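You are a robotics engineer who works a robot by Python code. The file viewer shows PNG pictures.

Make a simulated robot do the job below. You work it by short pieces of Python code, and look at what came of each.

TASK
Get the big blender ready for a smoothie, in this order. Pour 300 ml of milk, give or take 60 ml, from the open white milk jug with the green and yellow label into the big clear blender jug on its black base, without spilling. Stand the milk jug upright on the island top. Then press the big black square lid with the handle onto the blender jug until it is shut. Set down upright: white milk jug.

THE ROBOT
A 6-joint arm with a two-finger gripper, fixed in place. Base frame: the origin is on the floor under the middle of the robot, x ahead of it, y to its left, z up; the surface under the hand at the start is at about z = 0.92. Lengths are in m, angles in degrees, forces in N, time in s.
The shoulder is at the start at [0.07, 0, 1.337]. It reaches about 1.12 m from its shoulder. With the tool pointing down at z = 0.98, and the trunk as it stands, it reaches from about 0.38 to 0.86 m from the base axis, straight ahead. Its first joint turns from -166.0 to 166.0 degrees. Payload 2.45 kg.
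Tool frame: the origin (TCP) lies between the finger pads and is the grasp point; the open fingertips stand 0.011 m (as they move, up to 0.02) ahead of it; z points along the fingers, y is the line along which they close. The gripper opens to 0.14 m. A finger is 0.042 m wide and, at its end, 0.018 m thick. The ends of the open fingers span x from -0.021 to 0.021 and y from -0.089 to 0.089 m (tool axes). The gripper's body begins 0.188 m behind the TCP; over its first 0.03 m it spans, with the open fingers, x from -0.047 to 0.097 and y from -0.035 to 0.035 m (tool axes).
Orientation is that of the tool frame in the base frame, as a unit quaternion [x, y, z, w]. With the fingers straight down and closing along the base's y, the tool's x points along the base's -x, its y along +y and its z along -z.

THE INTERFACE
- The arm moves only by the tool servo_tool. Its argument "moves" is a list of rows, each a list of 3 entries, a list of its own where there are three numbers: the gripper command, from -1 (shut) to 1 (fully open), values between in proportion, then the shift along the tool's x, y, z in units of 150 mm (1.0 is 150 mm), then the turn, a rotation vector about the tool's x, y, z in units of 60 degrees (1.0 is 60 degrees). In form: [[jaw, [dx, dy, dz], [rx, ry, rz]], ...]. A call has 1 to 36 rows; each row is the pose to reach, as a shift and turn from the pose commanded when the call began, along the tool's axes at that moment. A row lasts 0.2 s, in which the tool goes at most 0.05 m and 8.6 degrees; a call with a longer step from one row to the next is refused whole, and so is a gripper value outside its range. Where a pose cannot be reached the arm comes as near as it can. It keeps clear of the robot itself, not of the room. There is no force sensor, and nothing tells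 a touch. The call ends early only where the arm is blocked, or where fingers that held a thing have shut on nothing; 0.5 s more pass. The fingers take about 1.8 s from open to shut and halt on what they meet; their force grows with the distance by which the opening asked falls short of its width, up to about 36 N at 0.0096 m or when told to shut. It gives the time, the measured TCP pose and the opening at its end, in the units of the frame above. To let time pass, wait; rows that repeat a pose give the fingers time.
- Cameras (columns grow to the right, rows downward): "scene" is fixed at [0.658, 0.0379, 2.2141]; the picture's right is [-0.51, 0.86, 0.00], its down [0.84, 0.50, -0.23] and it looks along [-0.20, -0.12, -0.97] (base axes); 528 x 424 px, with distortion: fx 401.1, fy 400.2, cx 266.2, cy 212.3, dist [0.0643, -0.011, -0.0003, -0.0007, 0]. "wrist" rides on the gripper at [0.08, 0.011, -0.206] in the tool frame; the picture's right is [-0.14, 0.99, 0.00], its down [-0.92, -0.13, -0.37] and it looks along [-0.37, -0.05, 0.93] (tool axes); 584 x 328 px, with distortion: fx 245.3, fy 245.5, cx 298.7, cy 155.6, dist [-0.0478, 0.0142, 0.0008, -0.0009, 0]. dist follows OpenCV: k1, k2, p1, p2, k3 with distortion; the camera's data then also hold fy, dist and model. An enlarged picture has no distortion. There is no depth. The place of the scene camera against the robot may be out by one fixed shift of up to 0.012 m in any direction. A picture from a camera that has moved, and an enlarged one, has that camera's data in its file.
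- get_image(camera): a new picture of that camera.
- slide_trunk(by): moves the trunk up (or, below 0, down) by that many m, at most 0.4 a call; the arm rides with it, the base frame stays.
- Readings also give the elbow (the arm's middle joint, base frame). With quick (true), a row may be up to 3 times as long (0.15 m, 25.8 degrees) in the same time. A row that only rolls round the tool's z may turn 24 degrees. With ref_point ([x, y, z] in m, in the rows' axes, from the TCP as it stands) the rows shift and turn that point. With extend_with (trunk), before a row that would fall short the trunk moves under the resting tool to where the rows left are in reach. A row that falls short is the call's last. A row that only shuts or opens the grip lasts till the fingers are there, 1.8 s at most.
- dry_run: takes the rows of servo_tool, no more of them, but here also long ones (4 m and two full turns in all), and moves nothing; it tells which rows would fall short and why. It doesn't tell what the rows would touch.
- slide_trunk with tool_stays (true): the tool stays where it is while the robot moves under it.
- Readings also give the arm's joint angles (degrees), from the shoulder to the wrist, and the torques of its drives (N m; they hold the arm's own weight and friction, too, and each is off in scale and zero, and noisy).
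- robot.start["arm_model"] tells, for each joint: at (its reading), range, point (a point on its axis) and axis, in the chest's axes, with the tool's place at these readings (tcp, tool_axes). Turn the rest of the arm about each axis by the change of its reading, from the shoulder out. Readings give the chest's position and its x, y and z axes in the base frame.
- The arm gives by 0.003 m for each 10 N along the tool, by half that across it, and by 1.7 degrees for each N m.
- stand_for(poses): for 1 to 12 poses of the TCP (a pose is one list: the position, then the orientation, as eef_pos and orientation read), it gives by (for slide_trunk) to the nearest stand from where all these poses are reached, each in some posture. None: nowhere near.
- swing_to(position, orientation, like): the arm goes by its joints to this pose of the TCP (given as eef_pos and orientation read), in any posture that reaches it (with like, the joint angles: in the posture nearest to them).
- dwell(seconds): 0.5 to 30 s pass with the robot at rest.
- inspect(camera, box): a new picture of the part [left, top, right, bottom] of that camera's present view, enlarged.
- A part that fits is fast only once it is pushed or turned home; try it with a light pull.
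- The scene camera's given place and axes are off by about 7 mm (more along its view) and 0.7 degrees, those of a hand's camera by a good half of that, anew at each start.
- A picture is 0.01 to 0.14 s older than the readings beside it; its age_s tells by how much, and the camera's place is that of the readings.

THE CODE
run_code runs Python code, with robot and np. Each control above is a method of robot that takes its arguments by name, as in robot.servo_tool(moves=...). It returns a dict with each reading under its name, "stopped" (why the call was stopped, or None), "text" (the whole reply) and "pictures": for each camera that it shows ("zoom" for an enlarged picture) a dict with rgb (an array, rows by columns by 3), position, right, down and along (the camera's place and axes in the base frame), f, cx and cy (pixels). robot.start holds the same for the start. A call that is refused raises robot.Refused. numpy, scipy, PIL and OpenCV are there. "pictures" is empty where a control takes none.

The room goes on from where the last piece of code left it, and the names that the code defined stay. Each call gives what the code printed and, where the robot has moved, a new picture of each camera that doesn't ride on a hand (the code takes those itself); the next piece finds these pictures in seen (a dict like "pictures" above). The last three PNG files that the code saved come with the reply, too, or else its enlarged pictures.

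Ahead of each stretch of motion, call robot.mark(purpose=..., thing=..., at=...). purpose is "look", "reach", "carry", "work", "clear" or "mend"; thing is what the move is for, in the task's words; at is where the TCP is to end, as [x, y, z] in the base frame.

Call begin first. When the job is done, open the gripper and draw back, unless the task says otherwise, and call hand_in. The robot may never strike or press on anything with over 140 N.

Request:
begin()

```text
The code runs in /workdir/runs/start0.
time: 0.0
eef_pos: [0.4672, -0.1553, 1.5871]
orientation: [0.001, 1.0, -0.001, 0.0]
finger_gap: 0.1398
joint angles: [21.4, 4.9, 0.0, 66.7, 0.0, 108.4, -21.4]
joint torques: [0.21, -14.35, 1.92, -9.12, 0.27, 0.01, 0.05]
elbow: [0.1383, -0.0248, 1.7484]
trunk travel left (down, up): [-0.147, 0.083]
chest position: [0.0404, 0.0011, 1.3376]
chest axes: [[1.0, 0.0004, 0.0], [-0.0004, 1.0, 0.0], [0.0, 0.0, 1.0]]
at 0 s; pictures: scene
```

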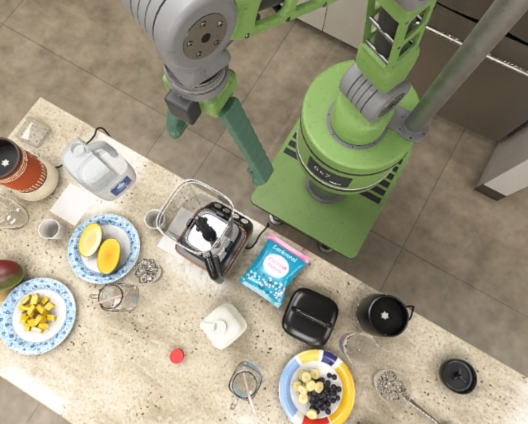

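```python
from PIL import Image
import cv2, json
print(robot.start.keys())
print(robot.start['text'])
print(robot.start['arm_model'])
def save(p,name,scale=1):
    im=Image.fromarray(np.asarray(p['rgb']).astype(np.uint8))
    if scale!=1: im=im.resize((int(im.width*scale),int(im.height*scale)),Image.LANCZOS)
    im.save(name)
s0=robot.get_image(camera='scene'); print(s0['text']); S0=s0['pictures']['scene']; save(S0,'s0.png',2.5)
w0=robot.get_image(camera='wrist'); W0=w0['pictures']['wrist']; save(W0,'w0.png',2)
print({k:v for k,v in W0.items() if k!='rgb'})
print({k:v for k,v in S0.items() if k!='rgb'})
```

```text
dict_keys(['stopped', 'text', 'time', 'eef_pos', 'orientation', 'finger_gap', 'joint angles', 'joint torques', 'elbow', 'trunk travel left (down, up)', 'chest position', 'chest axes', 'pictures', 'arm_model'])
time: 0.0
eef_pos: [0.4672, -0.1553, 1.5871]
orientation: [0.001, 1.0, -0.001, 0.0]
finger_gap: 0.1398
joint angles: [21.4, 4.9, 0.0, 66.7, 0.0, 108.4, -21.4]
joint torques: [0.21, -14.35, 1.92, -9.12, 0.27, 0.01, 0.05]
elbow: [0.1383, -0.0248, 1.7484]
trunk travel left (down, up): [-0.147, 0.083]
chest position: [0.0404, 0.0011, 1.3376]
chest axes: [[1.0, 0.0004, 0.0], [-0.0004, 1.0, 0.0], [0.0, 0.0, 1.0]]
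{'at': [21.4, 4.89, 0.0, 66.72, 0.0, 108.39, -21.41], 'range': [[-164.0, 164.0], [-84.0, 118.0], [0.0, 0.0], [2.0, 147.0], [-164.0, 164.0], [-115.0, 115.0], [-172.0, 172.0]], 'point': [[0.03, 0.0, -0.175], [0.03, 0.0, 0.0], [0.0399, -0.0039, 0.1243], [0.1002, -0.0275, 0.4111], [0.197, -0.0654, 0.4878], [0.4277, -0.1559, 0.5702], [0.4277, -0.1559, 0.5002]], 'axis': [[0.0, 0.0, -1.0], [0.3649, 0.9311, 0.0], [0.0, 0.0, 0.0], [0.3649, 0.9311, 0.0], [0.8835, -0.3463, 0.3154], [0.3649, 0.9311, 0.0], [0.0, 0.0, -1.0]], 'slides': [False, False, False, False, False, False, False], 'tcp': [0.4277, -0.1559, 0.2502], 'tool_axes': [[-1.0, -0.0002, 0.0], [-0.0002, 1.0, 0.0], [0.0, 0.0, -1.0]]}
taken
{'position': array([ 0.388 , -0.1448,  1.7932]), 'right': array([ 1.379e-01,  9.905e-01, -7.000e-04]), 'down': array([ 0.9204, -0.1279,  0.3694]), 'along': array([ 0.3658, -0.0516, -0.9293]), 'f': 245.3, 'cx': 298.7, 'cy': 155.6, 'fy': 245.5, 'dist': array([-0.0478,  0.0142,  0.0008, -0.0009,  0.    ]), 'model': 'radial', 'age_s': 0.08}
{'position': array([0.658 , 0.0379, 2.2141]), 'right': array([-0.5104,  0.8599,  0.    ]), 'down': array([ 0.8372,  0.4969, -0.2284]), 'along': array([-0.1964, -0.1166, -0.9736]), 'f': 401.1, 'cx': 266.2, 'cy': 212.3, 'fy': 400.2, 'dist': array([ 0.0643, -0.011 , -0.0003, -0.0007,  0.    ]), 'model': 'radial', 'age_s': 0.089}
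at 0 s; pictures: s0.png, w0.png
```

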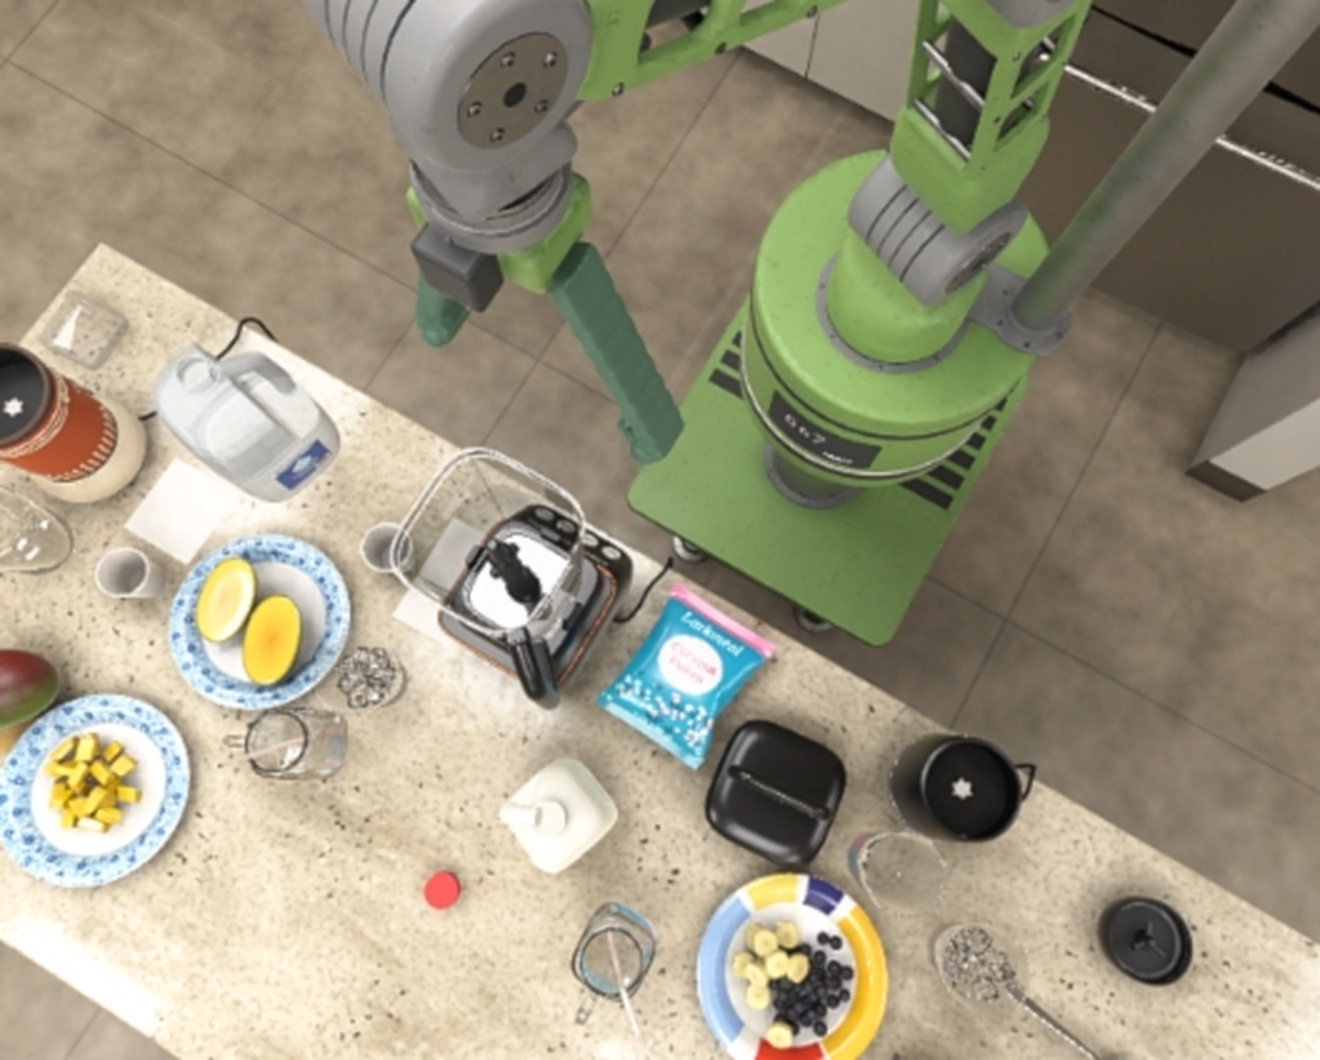

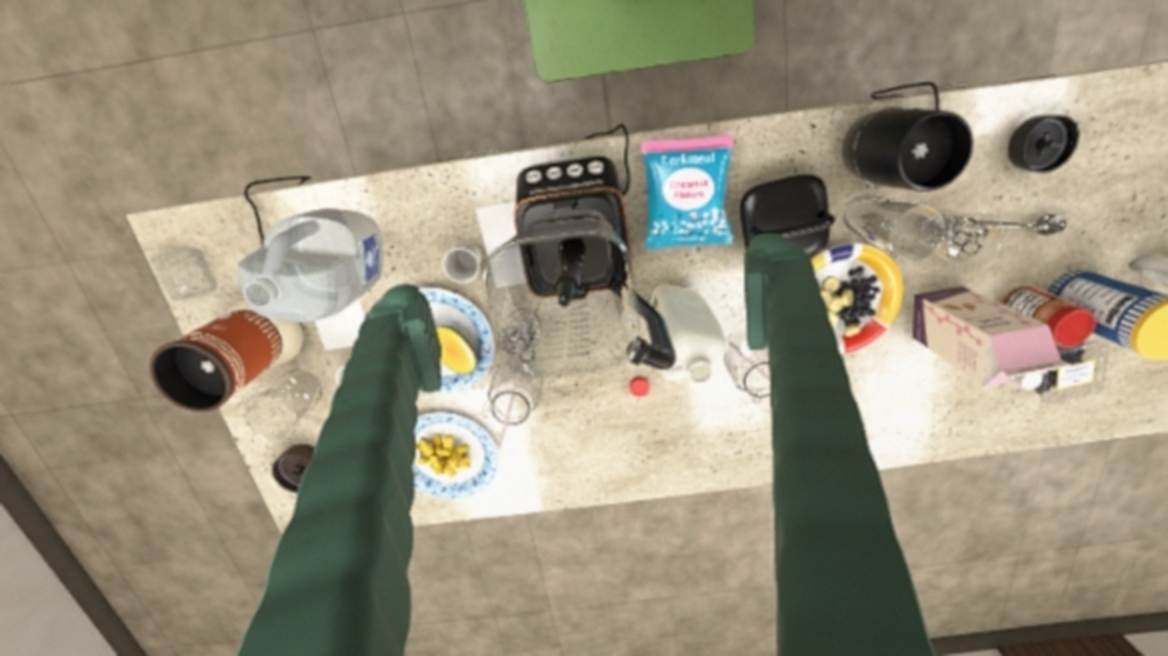

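```python
def zoom(cam,box,name=None):
    r=robot.inspect(camera=cam,box=list(box)); p=r['pictures']['zoom']
    if name: save(p,name)
    return p
Zs_jug=zoom('scene',[185,285,265,365],'a.png')
print(Zs_jug['rgb'].shape,{k:v for k,v in Zs_jug.items() if k!='rgb'})
Zw_jug=zoom('wrist',[305,130,385,210],'b.png')
print(Zw_jug['rgb'].shape,{k:v for k,v in Zw_jug.items() if k!='rgb'})
Zs_bl=zoom('scene',[145,170,265,290],'c.png')
```

```text
(425, 528, 3) {'position': array([0.658 , 0.0379, 2.2141]), 'right': array([-0.5104,  0.8599,  0.    ]), 'down': array([ 0.8372,  0.4969, -0.2284]), 'along': array([-0.1964, -0.1166, -0.9736]), 'f': 2152.6, 'cx': 483.6, 'cy': -389.5, 'age_s': 0.089}
(327, 584, 3) {'position': array([ 0.388 , -0.1448,  1.7932]), 'right': array([ 1.379e-01,  9.905e-01, -7.000e-04]), 'down': array([ 0.9204, -0.1279,  0.3694]), 'along': array([ 0.3658, -0.0516, -0.9293]), 'f': 996.2, 'cx': 102.3, 'cy': 104.8, 'age_s': 0.08}
at 0 s; pictures: a.png, b.png, c.png
```

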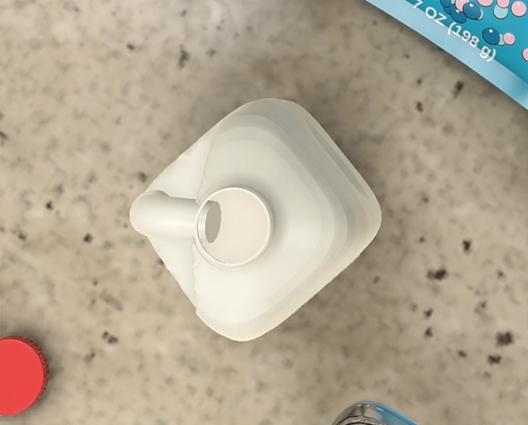

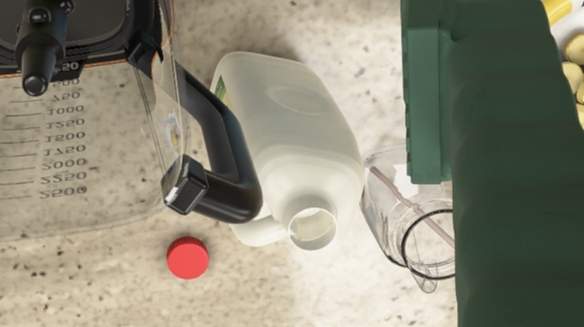

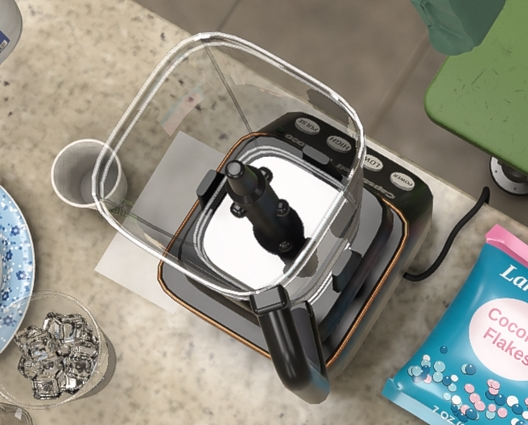

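```python
Zw_bl=zoom('wrist',[225,70,365,200]); save(Zw_bl,'a.png',2)
Zw_jug=zoom('wrist',[318,140,372,195]); save(Zw_jug,'b.png',2)
Zs_lid=zoom('scene',[272,279,348,355]); save(Zs_lid,'c.png',2)
```

```text
at 0 s; pictures: a.png, b.png, c.png
```

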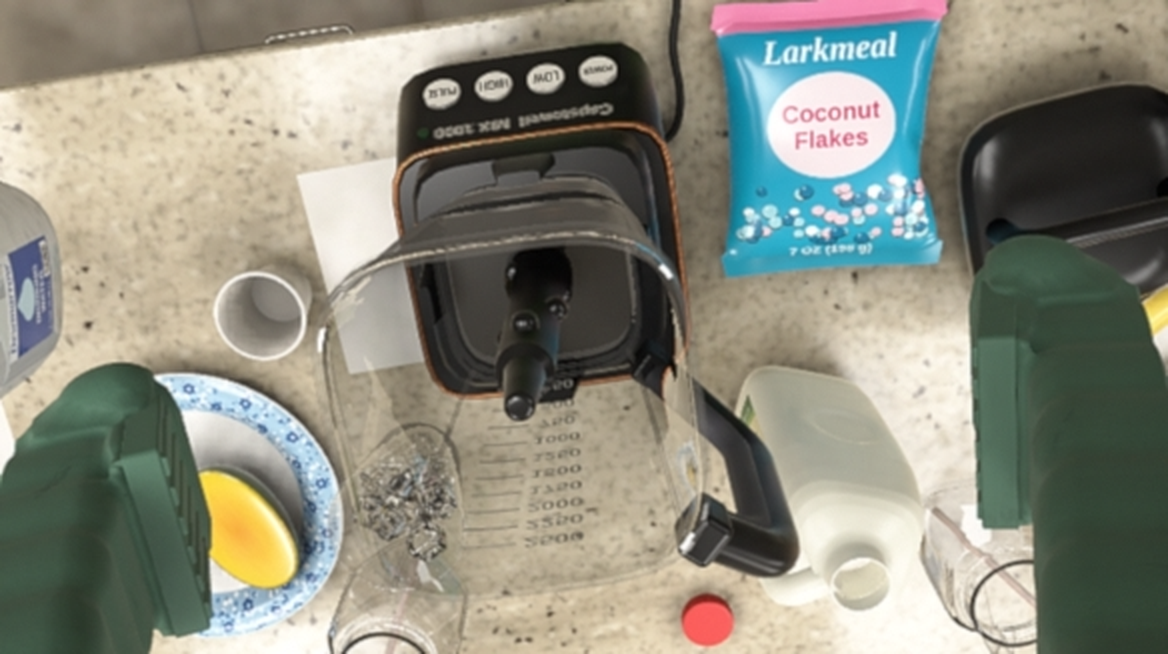

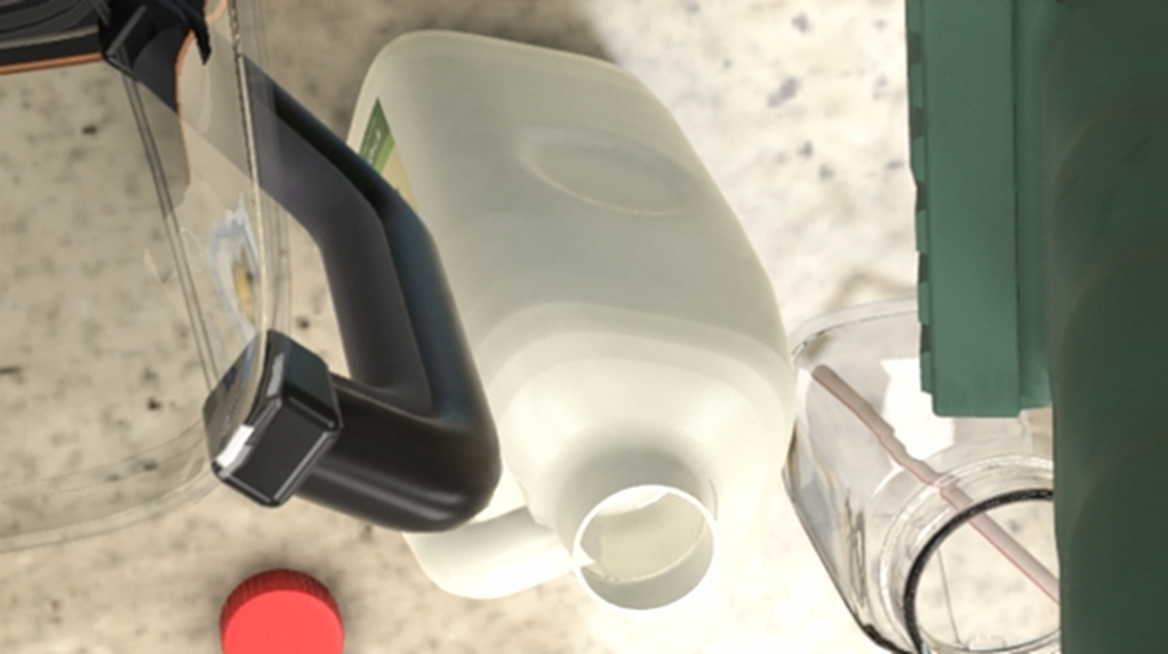

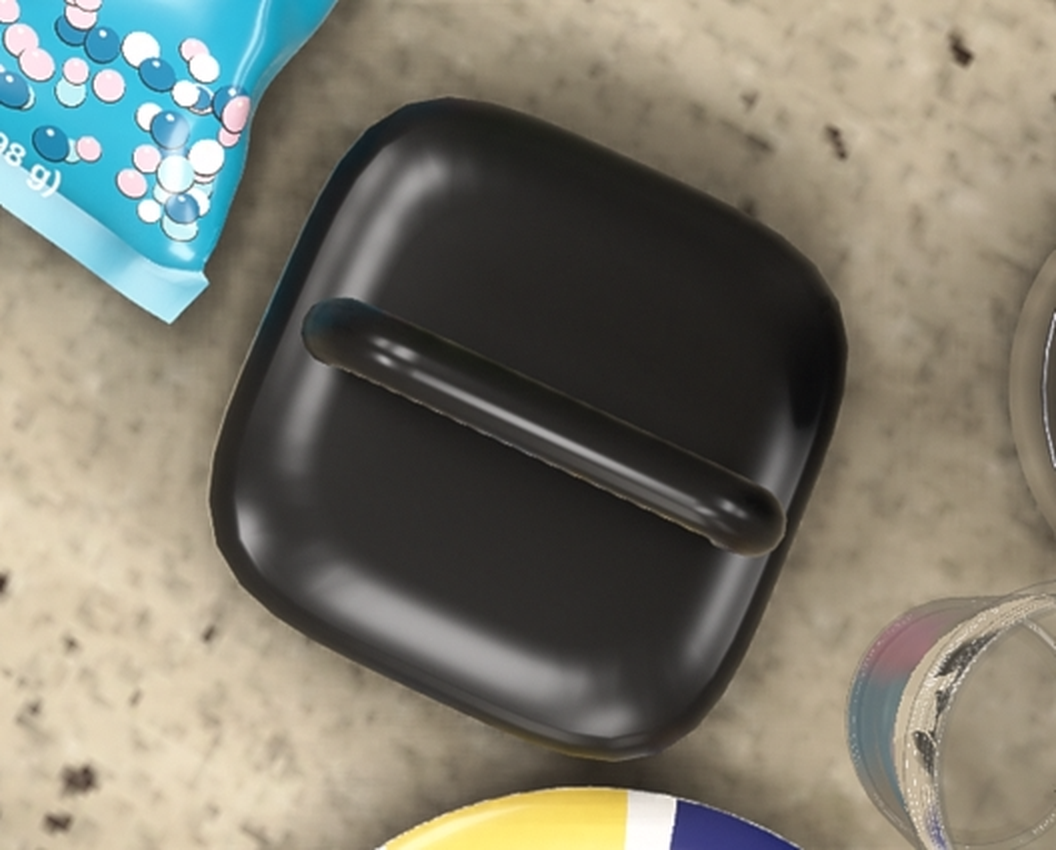

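```python
from scipy.spatial.transform import Rotation as Rot
np.set_printoptions(precision=4,suppress=True,linewidth=160)
def camK(p):
    return np.array([[p['f'],0,p['cx']],[0,p.get('fy',p['f']),p['cy']],[0,0,1.]]), np.array(p.get('dist',np.zeros(5)),float)
def camR(p):
    M=np.array([p['right'],p['down'],p['along']],float).T
    u,s,vt=np.linalg.svd(M); return u@vt
def ray(p,uv,sc=1):
    K,d=camK(p); uv=(np.array(uv,float)+0.5)/sc-0.5
    n=cv2.undistortPoints(uv.reshape(1,1,2),K,d).ravel()
    v=camR(p)@np.array([n[0],n[1],1]); return np.array(p['position'],float),v/np.linalg.norm(v)
def onz(p,uv,z,sc=1):
    o,v=ray(p,uv,sc); return o+v*(z-o[2])/v[2]
def proj(p,P,sc=1):
    K,d=camK(p); P=np.atleast_2d(np.array(P,float))
    Q=(P-np.array(p['position']))@camR(p)
    uv=cv2.projectPoints(Q,np.zeros(3),np.zeros(3),K,d)[0].reshape(-1,2)
    return (uv+0.5)*sc-0.5
def tri(*rays):
    A=np.zeros((3,3));b=np.zeros(3)
    for o,v in rays:
        M=np.eye(3)-np.outer(v,v);A+=M;b+=M@o
    x=np.linalg.solve(A,b)
    return x,[round(float(np.linalg.norm(np.cross(x-o,v))),4) for o,v in rays]
print('cap',tri(ray(Zw_bl,(707,622),2),ray(S0,(441,890),2.5)))
print('mouth',tri(ray(Zw_jug,(644,547),2),ray(Zs_jug,(234,226))))
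print('blade top',tri(ray(Zw_bl,(518,406),2),ray(Zs_bl,(235,169))))
print('power',tri(ray(Zw_bl,(598,70),2),ray(Zs_bl,(402,180))))
print('pulse',tri(ray(Zw_bl,(442,93),2),ray(Zs_bl,(306,125))))
print('paper1',tri(ray(Zw_bl,(298,176),2),ray(Zs_bl,(186,132))))
print('paper2',tri(ray(Zw_bl,(349,373),2),ray(Zs_bl,(95,269))))
print('handle top',tri(ray(Zw_jug,(275,430),2),ray(Zs_bl,(270,297))))
print('corner',tri(ray(W0,(127,215),2),ray(S0,(102,243),2.5)))
print('bag corner',tri(ray(Zw_bl,(940,263),2),ray(Zs_lid,(170,322),2)))
Zs_bl=zoom('scene',[148,172,248,272]); save(Zs_bl,'a.png',2.5)
Zs_jug=zoom('scene',[192,297,254,357]); save(Zs_jug,'b.png',2)
Zw_lid=zoom('wrist',[362,80,428,135]); save(Zw_lid,'c.png',2)
```

```text
cap (array([ 0.9279, -0.1295,  0.8862]), [0.002, 0.002])
mouth (array([ 0.7641, -0.0397,  1.1397]), [0.001, 0.001])
blade top (array([ 0.5666, -0.206 ,  1.2945]), [0.0012, 0.0012])
power (array([ 0.4635, -0.1591,  0.9528]), [0.0, 0.0])
pulse (array([ 0.4639, -0.2637,  0.9474]), [0.0009, 0.0009])
paper1 (array([ 0.5165, -0.3907,  0.8531]), [0.0071, 0.0071])
paper2 (array([ 0.675 , -0.3863,  0.8611]), [0.0048, 0.0048])
handle top (array([ 0.6271, -0.1341,  1.3204]), [0.0001, 0.0001])
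corner (array([ 0.4308, -1.0286,  0.8988]), [0.0116, 0.0116])
bag corner (array([0.641 , 0.0726, 0.8978]), [0.0006, 0.0006])
at 0 s; pictures: a.png, b.png, c.png
```

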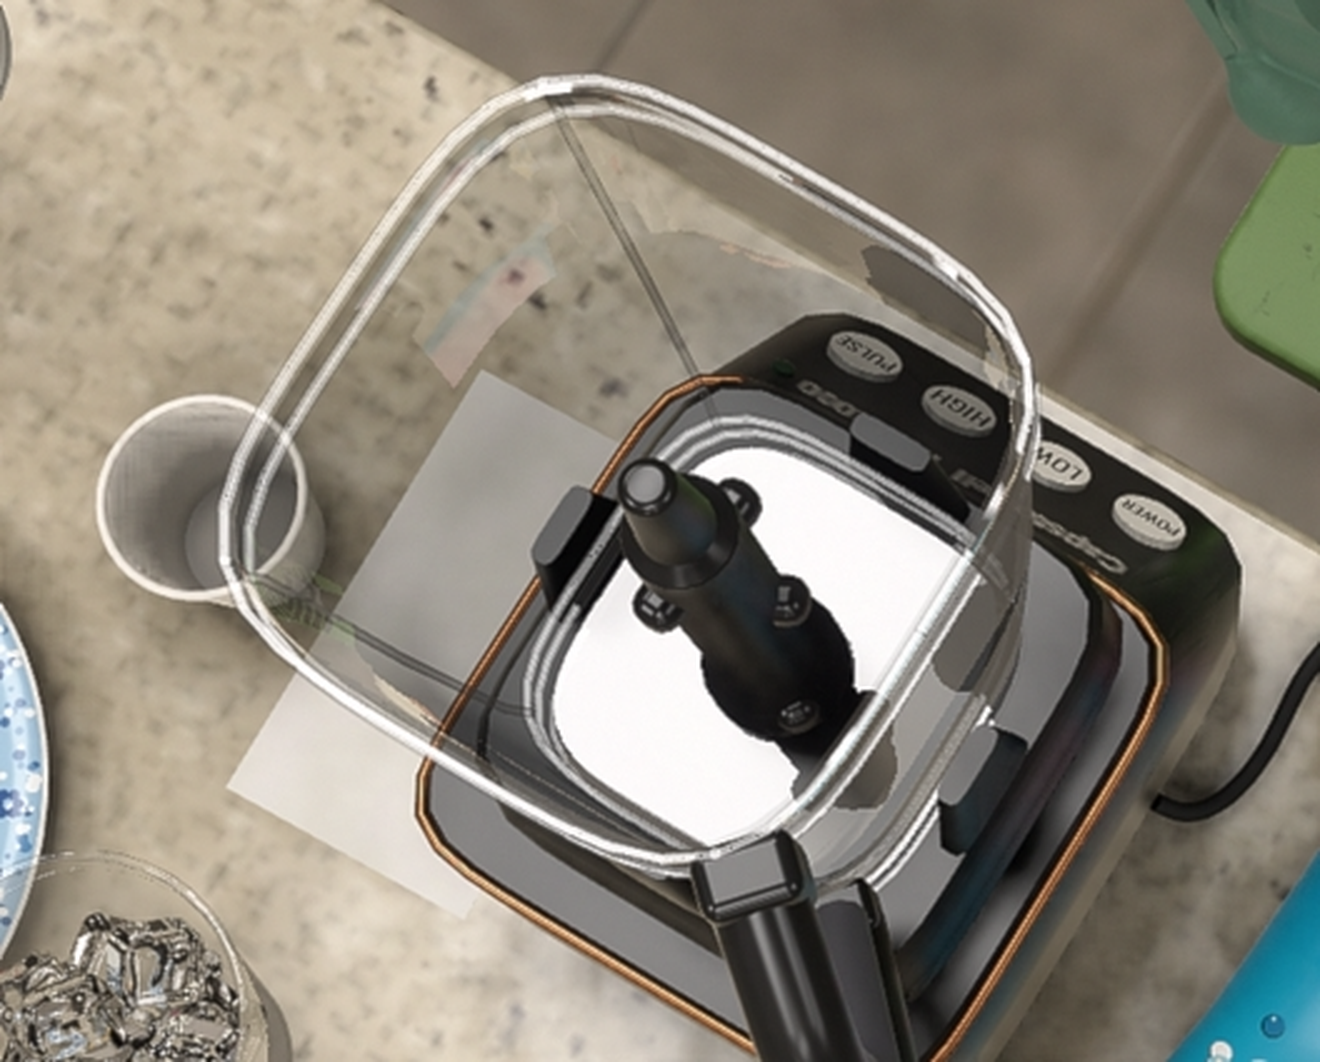

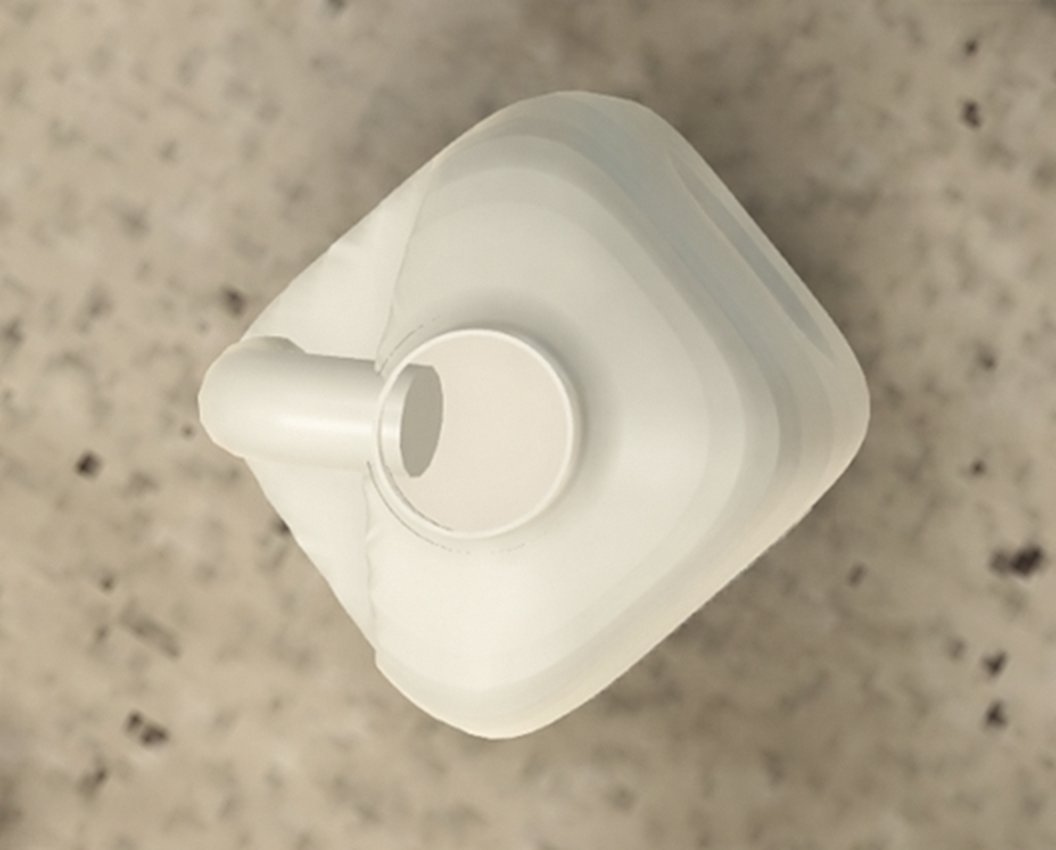

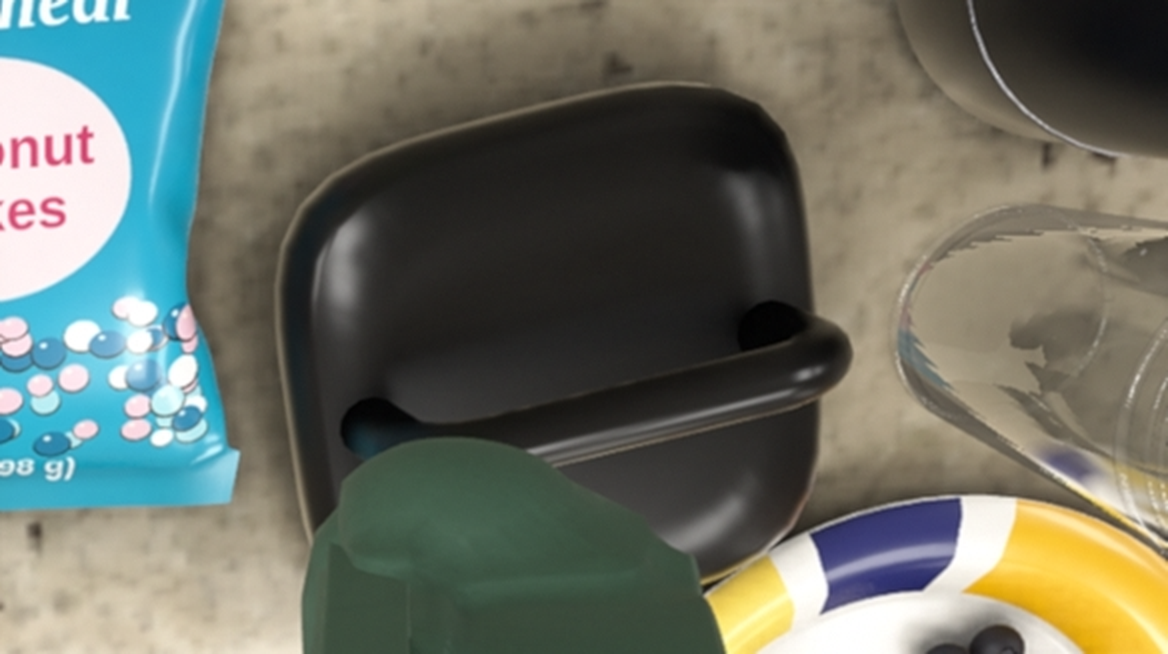

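```python
import time
t0=time.time()
def tiles(cam,x0,y0,x1,y1,w,h):
    out=[]
    for y in np.linspace(y0,y1-h,max(1,int(np.ceil((y1-y0-h)/(h*0.92)))+1)):
        for x in np.linspace(x0,x1-w,max(1,int(np.ceil((x1-x0-w)/(w*0.92)))+1)):
            out.append(zoom(cam,[int(x),int(y),int(x)+w,int(y)+h]))
    return out
ST0=tiles('scene',0,140,500,424,110,88)
WT0=tiles('wrist',60,40,560,270,146,82)
print(len(ST0),len(WT0),time.time()-t0)
X0,X1,Y0,Y1,RES=0.38,1.35,-0.95,0.8,0.001
def ortho(T,z=0.92,x0=X0,x1=X1,y0=Y0,y1=Y1,res=RES):
    xs=np.arange(x0,x1,res); ys=np.arange(y0,y1,res)
    G=np.stack([*np.meshgrid(xs,ys,indexing='ij'),np.full((len(xs),len(ys)),z)],-1).astype(np.float32)
    out=np.zeros(G.shape,np.uint8); best=np.zeros(G.shape[:2],np.float32)
    Q=(G-np.array(T[0]['position'],np.float32))@camR(T[0]).astype(np.float32)
    zz=np.where(Q[...,2]>0.01,Q[...,2],np.nan)
    a=np.nan_to_num(Q[...,0]/zz,nan=99);b=np.nan_to_num(Q[...,1]/zz,nan=99)
    for p in T:
        u=(a*p['f']+p['cx']).astype(np.float32);v=(b*p['f']+p['cy']).astype(np.float32)
        h,w=p['rgb'].shape[:2]
        m=np.minimum(np.minimum(u,w-1-u),np.minimum(v,h-1-v))
        k=m>best
        if k.any():
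            im=cv2.remap(np.asarray(p['rgb']).astype(np.uint8),np.clip(u,-9,3000),np.clip(v,-9,3000),cv2.INTER_LINEAR)
            out[k]=im[k];best[k]=m[k]
    return out,best>0
OS,mS=ortho(ST0);OW,mW=ortho(WT0)
Image.fromarray(OS).save('a.png');Image.fromarray(OW).save('b.png')
print(time.time()-t0)
```

```text
20 12 24.92678189277649
26.466609954833984
at 0 s; pictures: a.png, b.png
```

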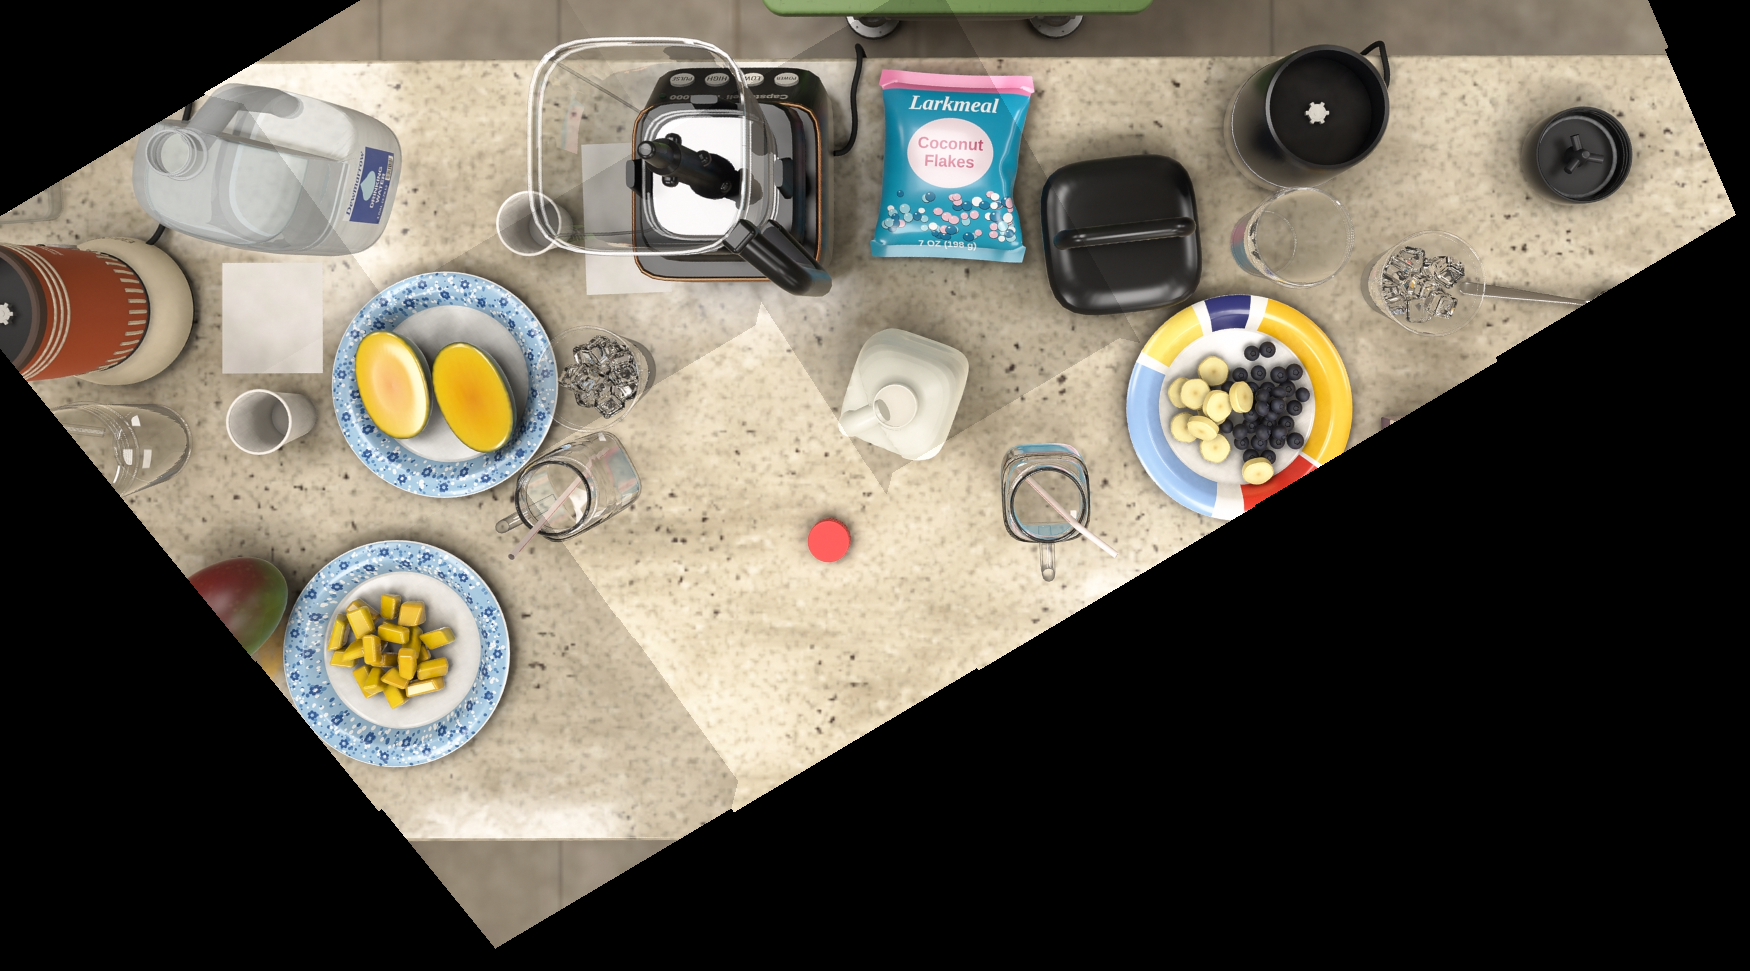

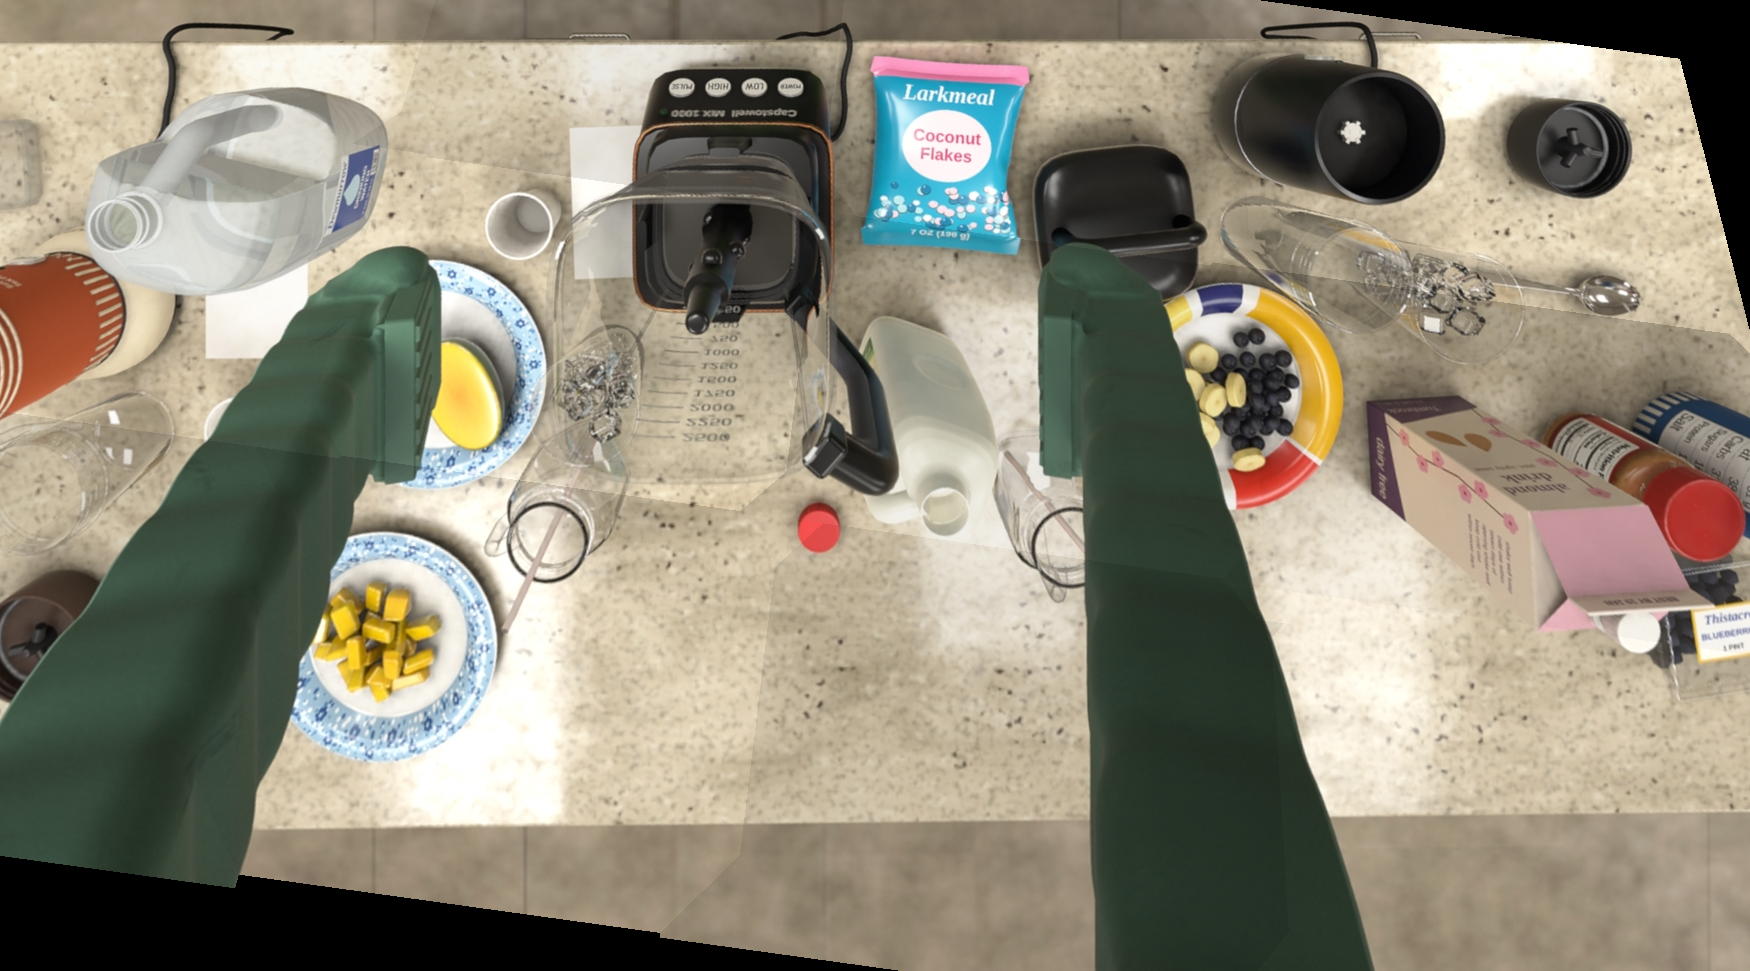

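```python
from scipy.optimize import least_squares
def hp(im):
    g=np.log(cv2.cvtColor(im,cv2.COLOR_RGB2GRAY).astype(np.float32)+20)
    return cv2.GaussianBlur(g,(0,0),1.0)-cv2.GaussianBlur(g,(0,0),5)
def tablemask(im,m):
    b=cv2.medianBlur(im,11).astype(int)
    k=(b[...,0]>110)&(b[...,0]-b[...,2]>12)&(b[...,0]-b[...,2]<65)&(b[...,0]>=b[...,1])&(b[...,0]-b[...,1]<25)&m
    return k
def match(A,mA,B,mB,half=20,srch=28,step=22,thr=0.7,x0=X0,y0=Y0,res=RES):
    a=hp(A);b=hp(B);ka=tablemask(A,mA);kb=tablemask(B,mB);out=[]
    for i in range(half+srch,A.shape[0]-half-srch,step):
        if not(0.455<x0+i*res<1.18): continue
        for j in range(half+srch,A.shape[1]-half-srch,step):
            if ka[i-half:i+half+1,j-half:j+half+1].mean()<0.995 or not mB[i,j]: continue
            r=cv2.matchTemplate(b[i-half-srch:i+half+srch+1,j-half-srch:j+half+srch+1],a[i-half:i+half+1,j-half:j+half+1],cv2.TM_CCOEFF_NORMED)
            _,mx,_,(u,v)=cv2.minMaxLoc(r)
            if mx<thr or min(u,v)==0 or max(u,v)==2*srch: continue
            du=0.5*(r[v,u-1]-r[v,u+1])/(r[v,u-1]-2*r[v,u]+r[v,u+1]);dv=0.5*(r[v-1,u]-r[v+1,u])/(r[v-1,u]-2*r[v,u]+r[v+1,u])
            i2=i+v-srch;j2=j+u-srch
            if kb[i2-half:i2+half+1,j2-half:j2+half+1].mean()<0.97: continue
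            out.append((x0+i*res,y0+j*res,x0+(i2+dv)*res,y0+(j2+du)*res,mx))
    return np.array(out)
M=match(OS,mS,OW,mW);print(len(M),np.median(M[:,2:4]-M[:,:2],0))
def camdirs(p,XY,z=0.92):
    P=np.c_[XY,np.full(len(XY),z)]-np.array(p['position']);Q=P@camR(p);return Q/np.linalg.norm(Q,axis=1)[:,None]
OBS=[(ST0[0],camdirs(ST0[0],M[:,:2]),WT0[0],camdirs(WT0[0],M[:,2:4]))]
def isscene(p): return abs(p['position'][2]-2.2141)<1e-3
def corr(p,x=None):
    if p.get('corrected'): return p
    x=CAL if x is None else x
    q=dict(p);R=camR(p);o=0 if isscene(p) else 6
    q['position']=np.array(p['position'])+R@x[o:o+3]
    R2=R@Rot.from_rotvec(x[o+3:o+6]).as_matrix()
    q['right'],q['down'],q['along']=R2.T;q['corrected']=True
    return q
def hit(p,D,z):
    V=D@camR(p).T;o=np.array(p['position']);return o+V*((z-o[2])/V[:,2])[:,None]
SIG=np.array([.007,.007,.01]+[np.radians(.45)]*3+[.0025,.0025,.003]+[np.radians(.25)]*3+[.004])
def resid(x,pri=True):
    r=[]
    for a,da,b,db in OBS:
        r.append(((hit(corr(a,x),da,0.92+x[12])-hit(corr(b,x),db,0.92+x[12]))[:,:2]/0.0006).ravel())
    if not pri: return r
    r=np.concatenate(r); r=np.sign(r)*np.sqrt(np.log1p(r*r))
    return np.r_[r,x/SIG]
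def calib():
    global CAL,ZT
    def r0(x): return np.r_[np.concatenate(resid(x,False))/8,x/SIG]
    x=least_squares(r0,np.zeros(13),loss='soft_l1',x_scale=SIG).x
    s=least_squares(resid,x,x_scale=SIG);CAL=s.x;ZT=0.92+CAL[12]
    sd=np.sqrt(np.diag(np.linalg.inv(s.jac.T@s.jac)))
    print('scene',CAL[:3],np.degrees(CAL[3:6]),'wrist',CAL[6:9],np.degrees(CAL[9:12]),'z',ZT);print('sd',sd)
    print([(len(r)//2,round(float(np.median(np.abs(r))*0.6),2)) for r in resid(CAL,False)])
calib()
```

```text
272 [-0.0153 -0.0121]
scene [ 0.0025 -0.0056  0.0019] [0.4439 0.3077 0.1019] wrist [0.0002 0.0006 0.0006] [0.3047 0.6154 0.2072] z 0.9203368765712922
sd [0.0029 0.0026 0.0045 0.001  0.0019 0.0037 0.0024 0.0024 0.0028 0.0007 0.0017 0.0035 0.0039]
[(272, 0.08)]
at 0 s; pictures: none, as the robot has not moved
```

```python
_ray=ray;_proj=proj
def ray(p,uv,sc=1): return _ray(corr(p),uv,sc)
def proj(p,P,sc=1): return _proj(corr(p),P,sc)
print('cap',tri(ray(Zw_bl,(707,622),2),ray(S0,(441,890),2.5)))
print('mouth',tri(ray(Zw_jug,(644,547),2),ray(Zs_jug,(477,433),2)))
print('blade top',tri(ray(Zw_bl,(518,406),2),ray(Zs_bl,(647,486),2.5)))
print('power',tri(ray(Zw_bl,(598,70),2),ray(Zs_bl,(1149,518),2.5)))
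print('pulse',tri(ray(Zw_bl,(442,93),2),ray(Zs_bl,(864,354),2.5)))
print('paper1',tri(ray(Zw_bl,(298,176),2),ray(Zs_bl,(483,371),2.5)))
print('handle top',tri(ray(Zw_jug,(275,430),2),ray(Zs_bl,(750,880),2.5)))
print('handle outer',tri(ray(Zw_jug,(455,480),2),ray(S0,(538,685),2.5)))
print('tab',tri(ray(Zw_bl,(524,163),2),ray(Zs_bl,(890,443),2.5)))
print('lid handle end',tri(ray(Zw_lid,(815,358),2),ray(Zs_lid,(745,517),2)))
print('jug handle',tri(ray(Zw_jug,(475,555),2),ray(Zs_jug,(255,402),2)))
for z in (1.10,1.0):
    print([onz(Zs_jug,uv,z,2)[:2] for uv in [(250,335),(470,130),(680,140),(845,355),(830,490),(590,700),(378,660),(250,465)]])
Zw_rim=zoom('wrist',[236,95,330,195]); save(Zw_rim,'a.png',2.5)
Zw_grad=zoom('wrist',[255,125,315,185]); save(Zw_grad,'b.png',2.5)
Zs_hand=zoom('scene',[155,60,285,195]); save(Zs_hand,'c.png',2)
```

```text
cap (array([ 0.8985, -0.1221,  0.9315]), [0.0008, 0.0008])
mouth (array([ 0.7446, -0.0377,  1.171 ]), [0.0003, 0.0003])
blade top (array([ 0.5544, -0.1973,  1.3258]), [0.0, 0.0])
power (array([ 0.4554, -0.1487,  1.0202]), [0.0002, 0.0002])
pulse (array([ 0.4557, -0.245 ,  1.0196]), [0.0003, 0.0003])
paper1 (array([ 0.5054, -0.3675,  0.924 ]), [0.0, 0.0])
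handle top (array([ 0.6151, -0.1294,  1.3421]), [0.0004, 0.0004])
handle outer (array([ 0.6405, -0.0964,  1.3199]), [0.0006, 0.0006])
tab (array([ 0.4894, -0.1971,  1.1304]), [0.0037, 0.0037])
lid handle end (array([0.5922, 0.2219, 0.9982]), [0.0001, 0.0001])
jug handle (array([ 0.7629, -0.0762,  1.1338]), [0.0016, 0.0016])
[array([ 0.7574, -0.0885]), array([ 0.7047, -0.0729]), array([ 0.6861, -0.0378]), array([0.7038, 0.0094]), array([0.726 , 0.0196]), array([0.7804, 0.0007]), array([ 0.7943, -0.0368]), array([ 0.7771, -0.0759])]
[array([ 0.7669, -0.0998]), array([ 0.7095, -0.0828]), array([ 0.6892, -0.0445]), array([0.7085, 0.0069]), array([0.7327, 0.018 ]), array([ 0.792 , -0.0025]), array([ 0.8072, -0.0434]), array([ 0.7884, -0.0861])]
at 0 s; pictures: a.png, b.png, c.png
```

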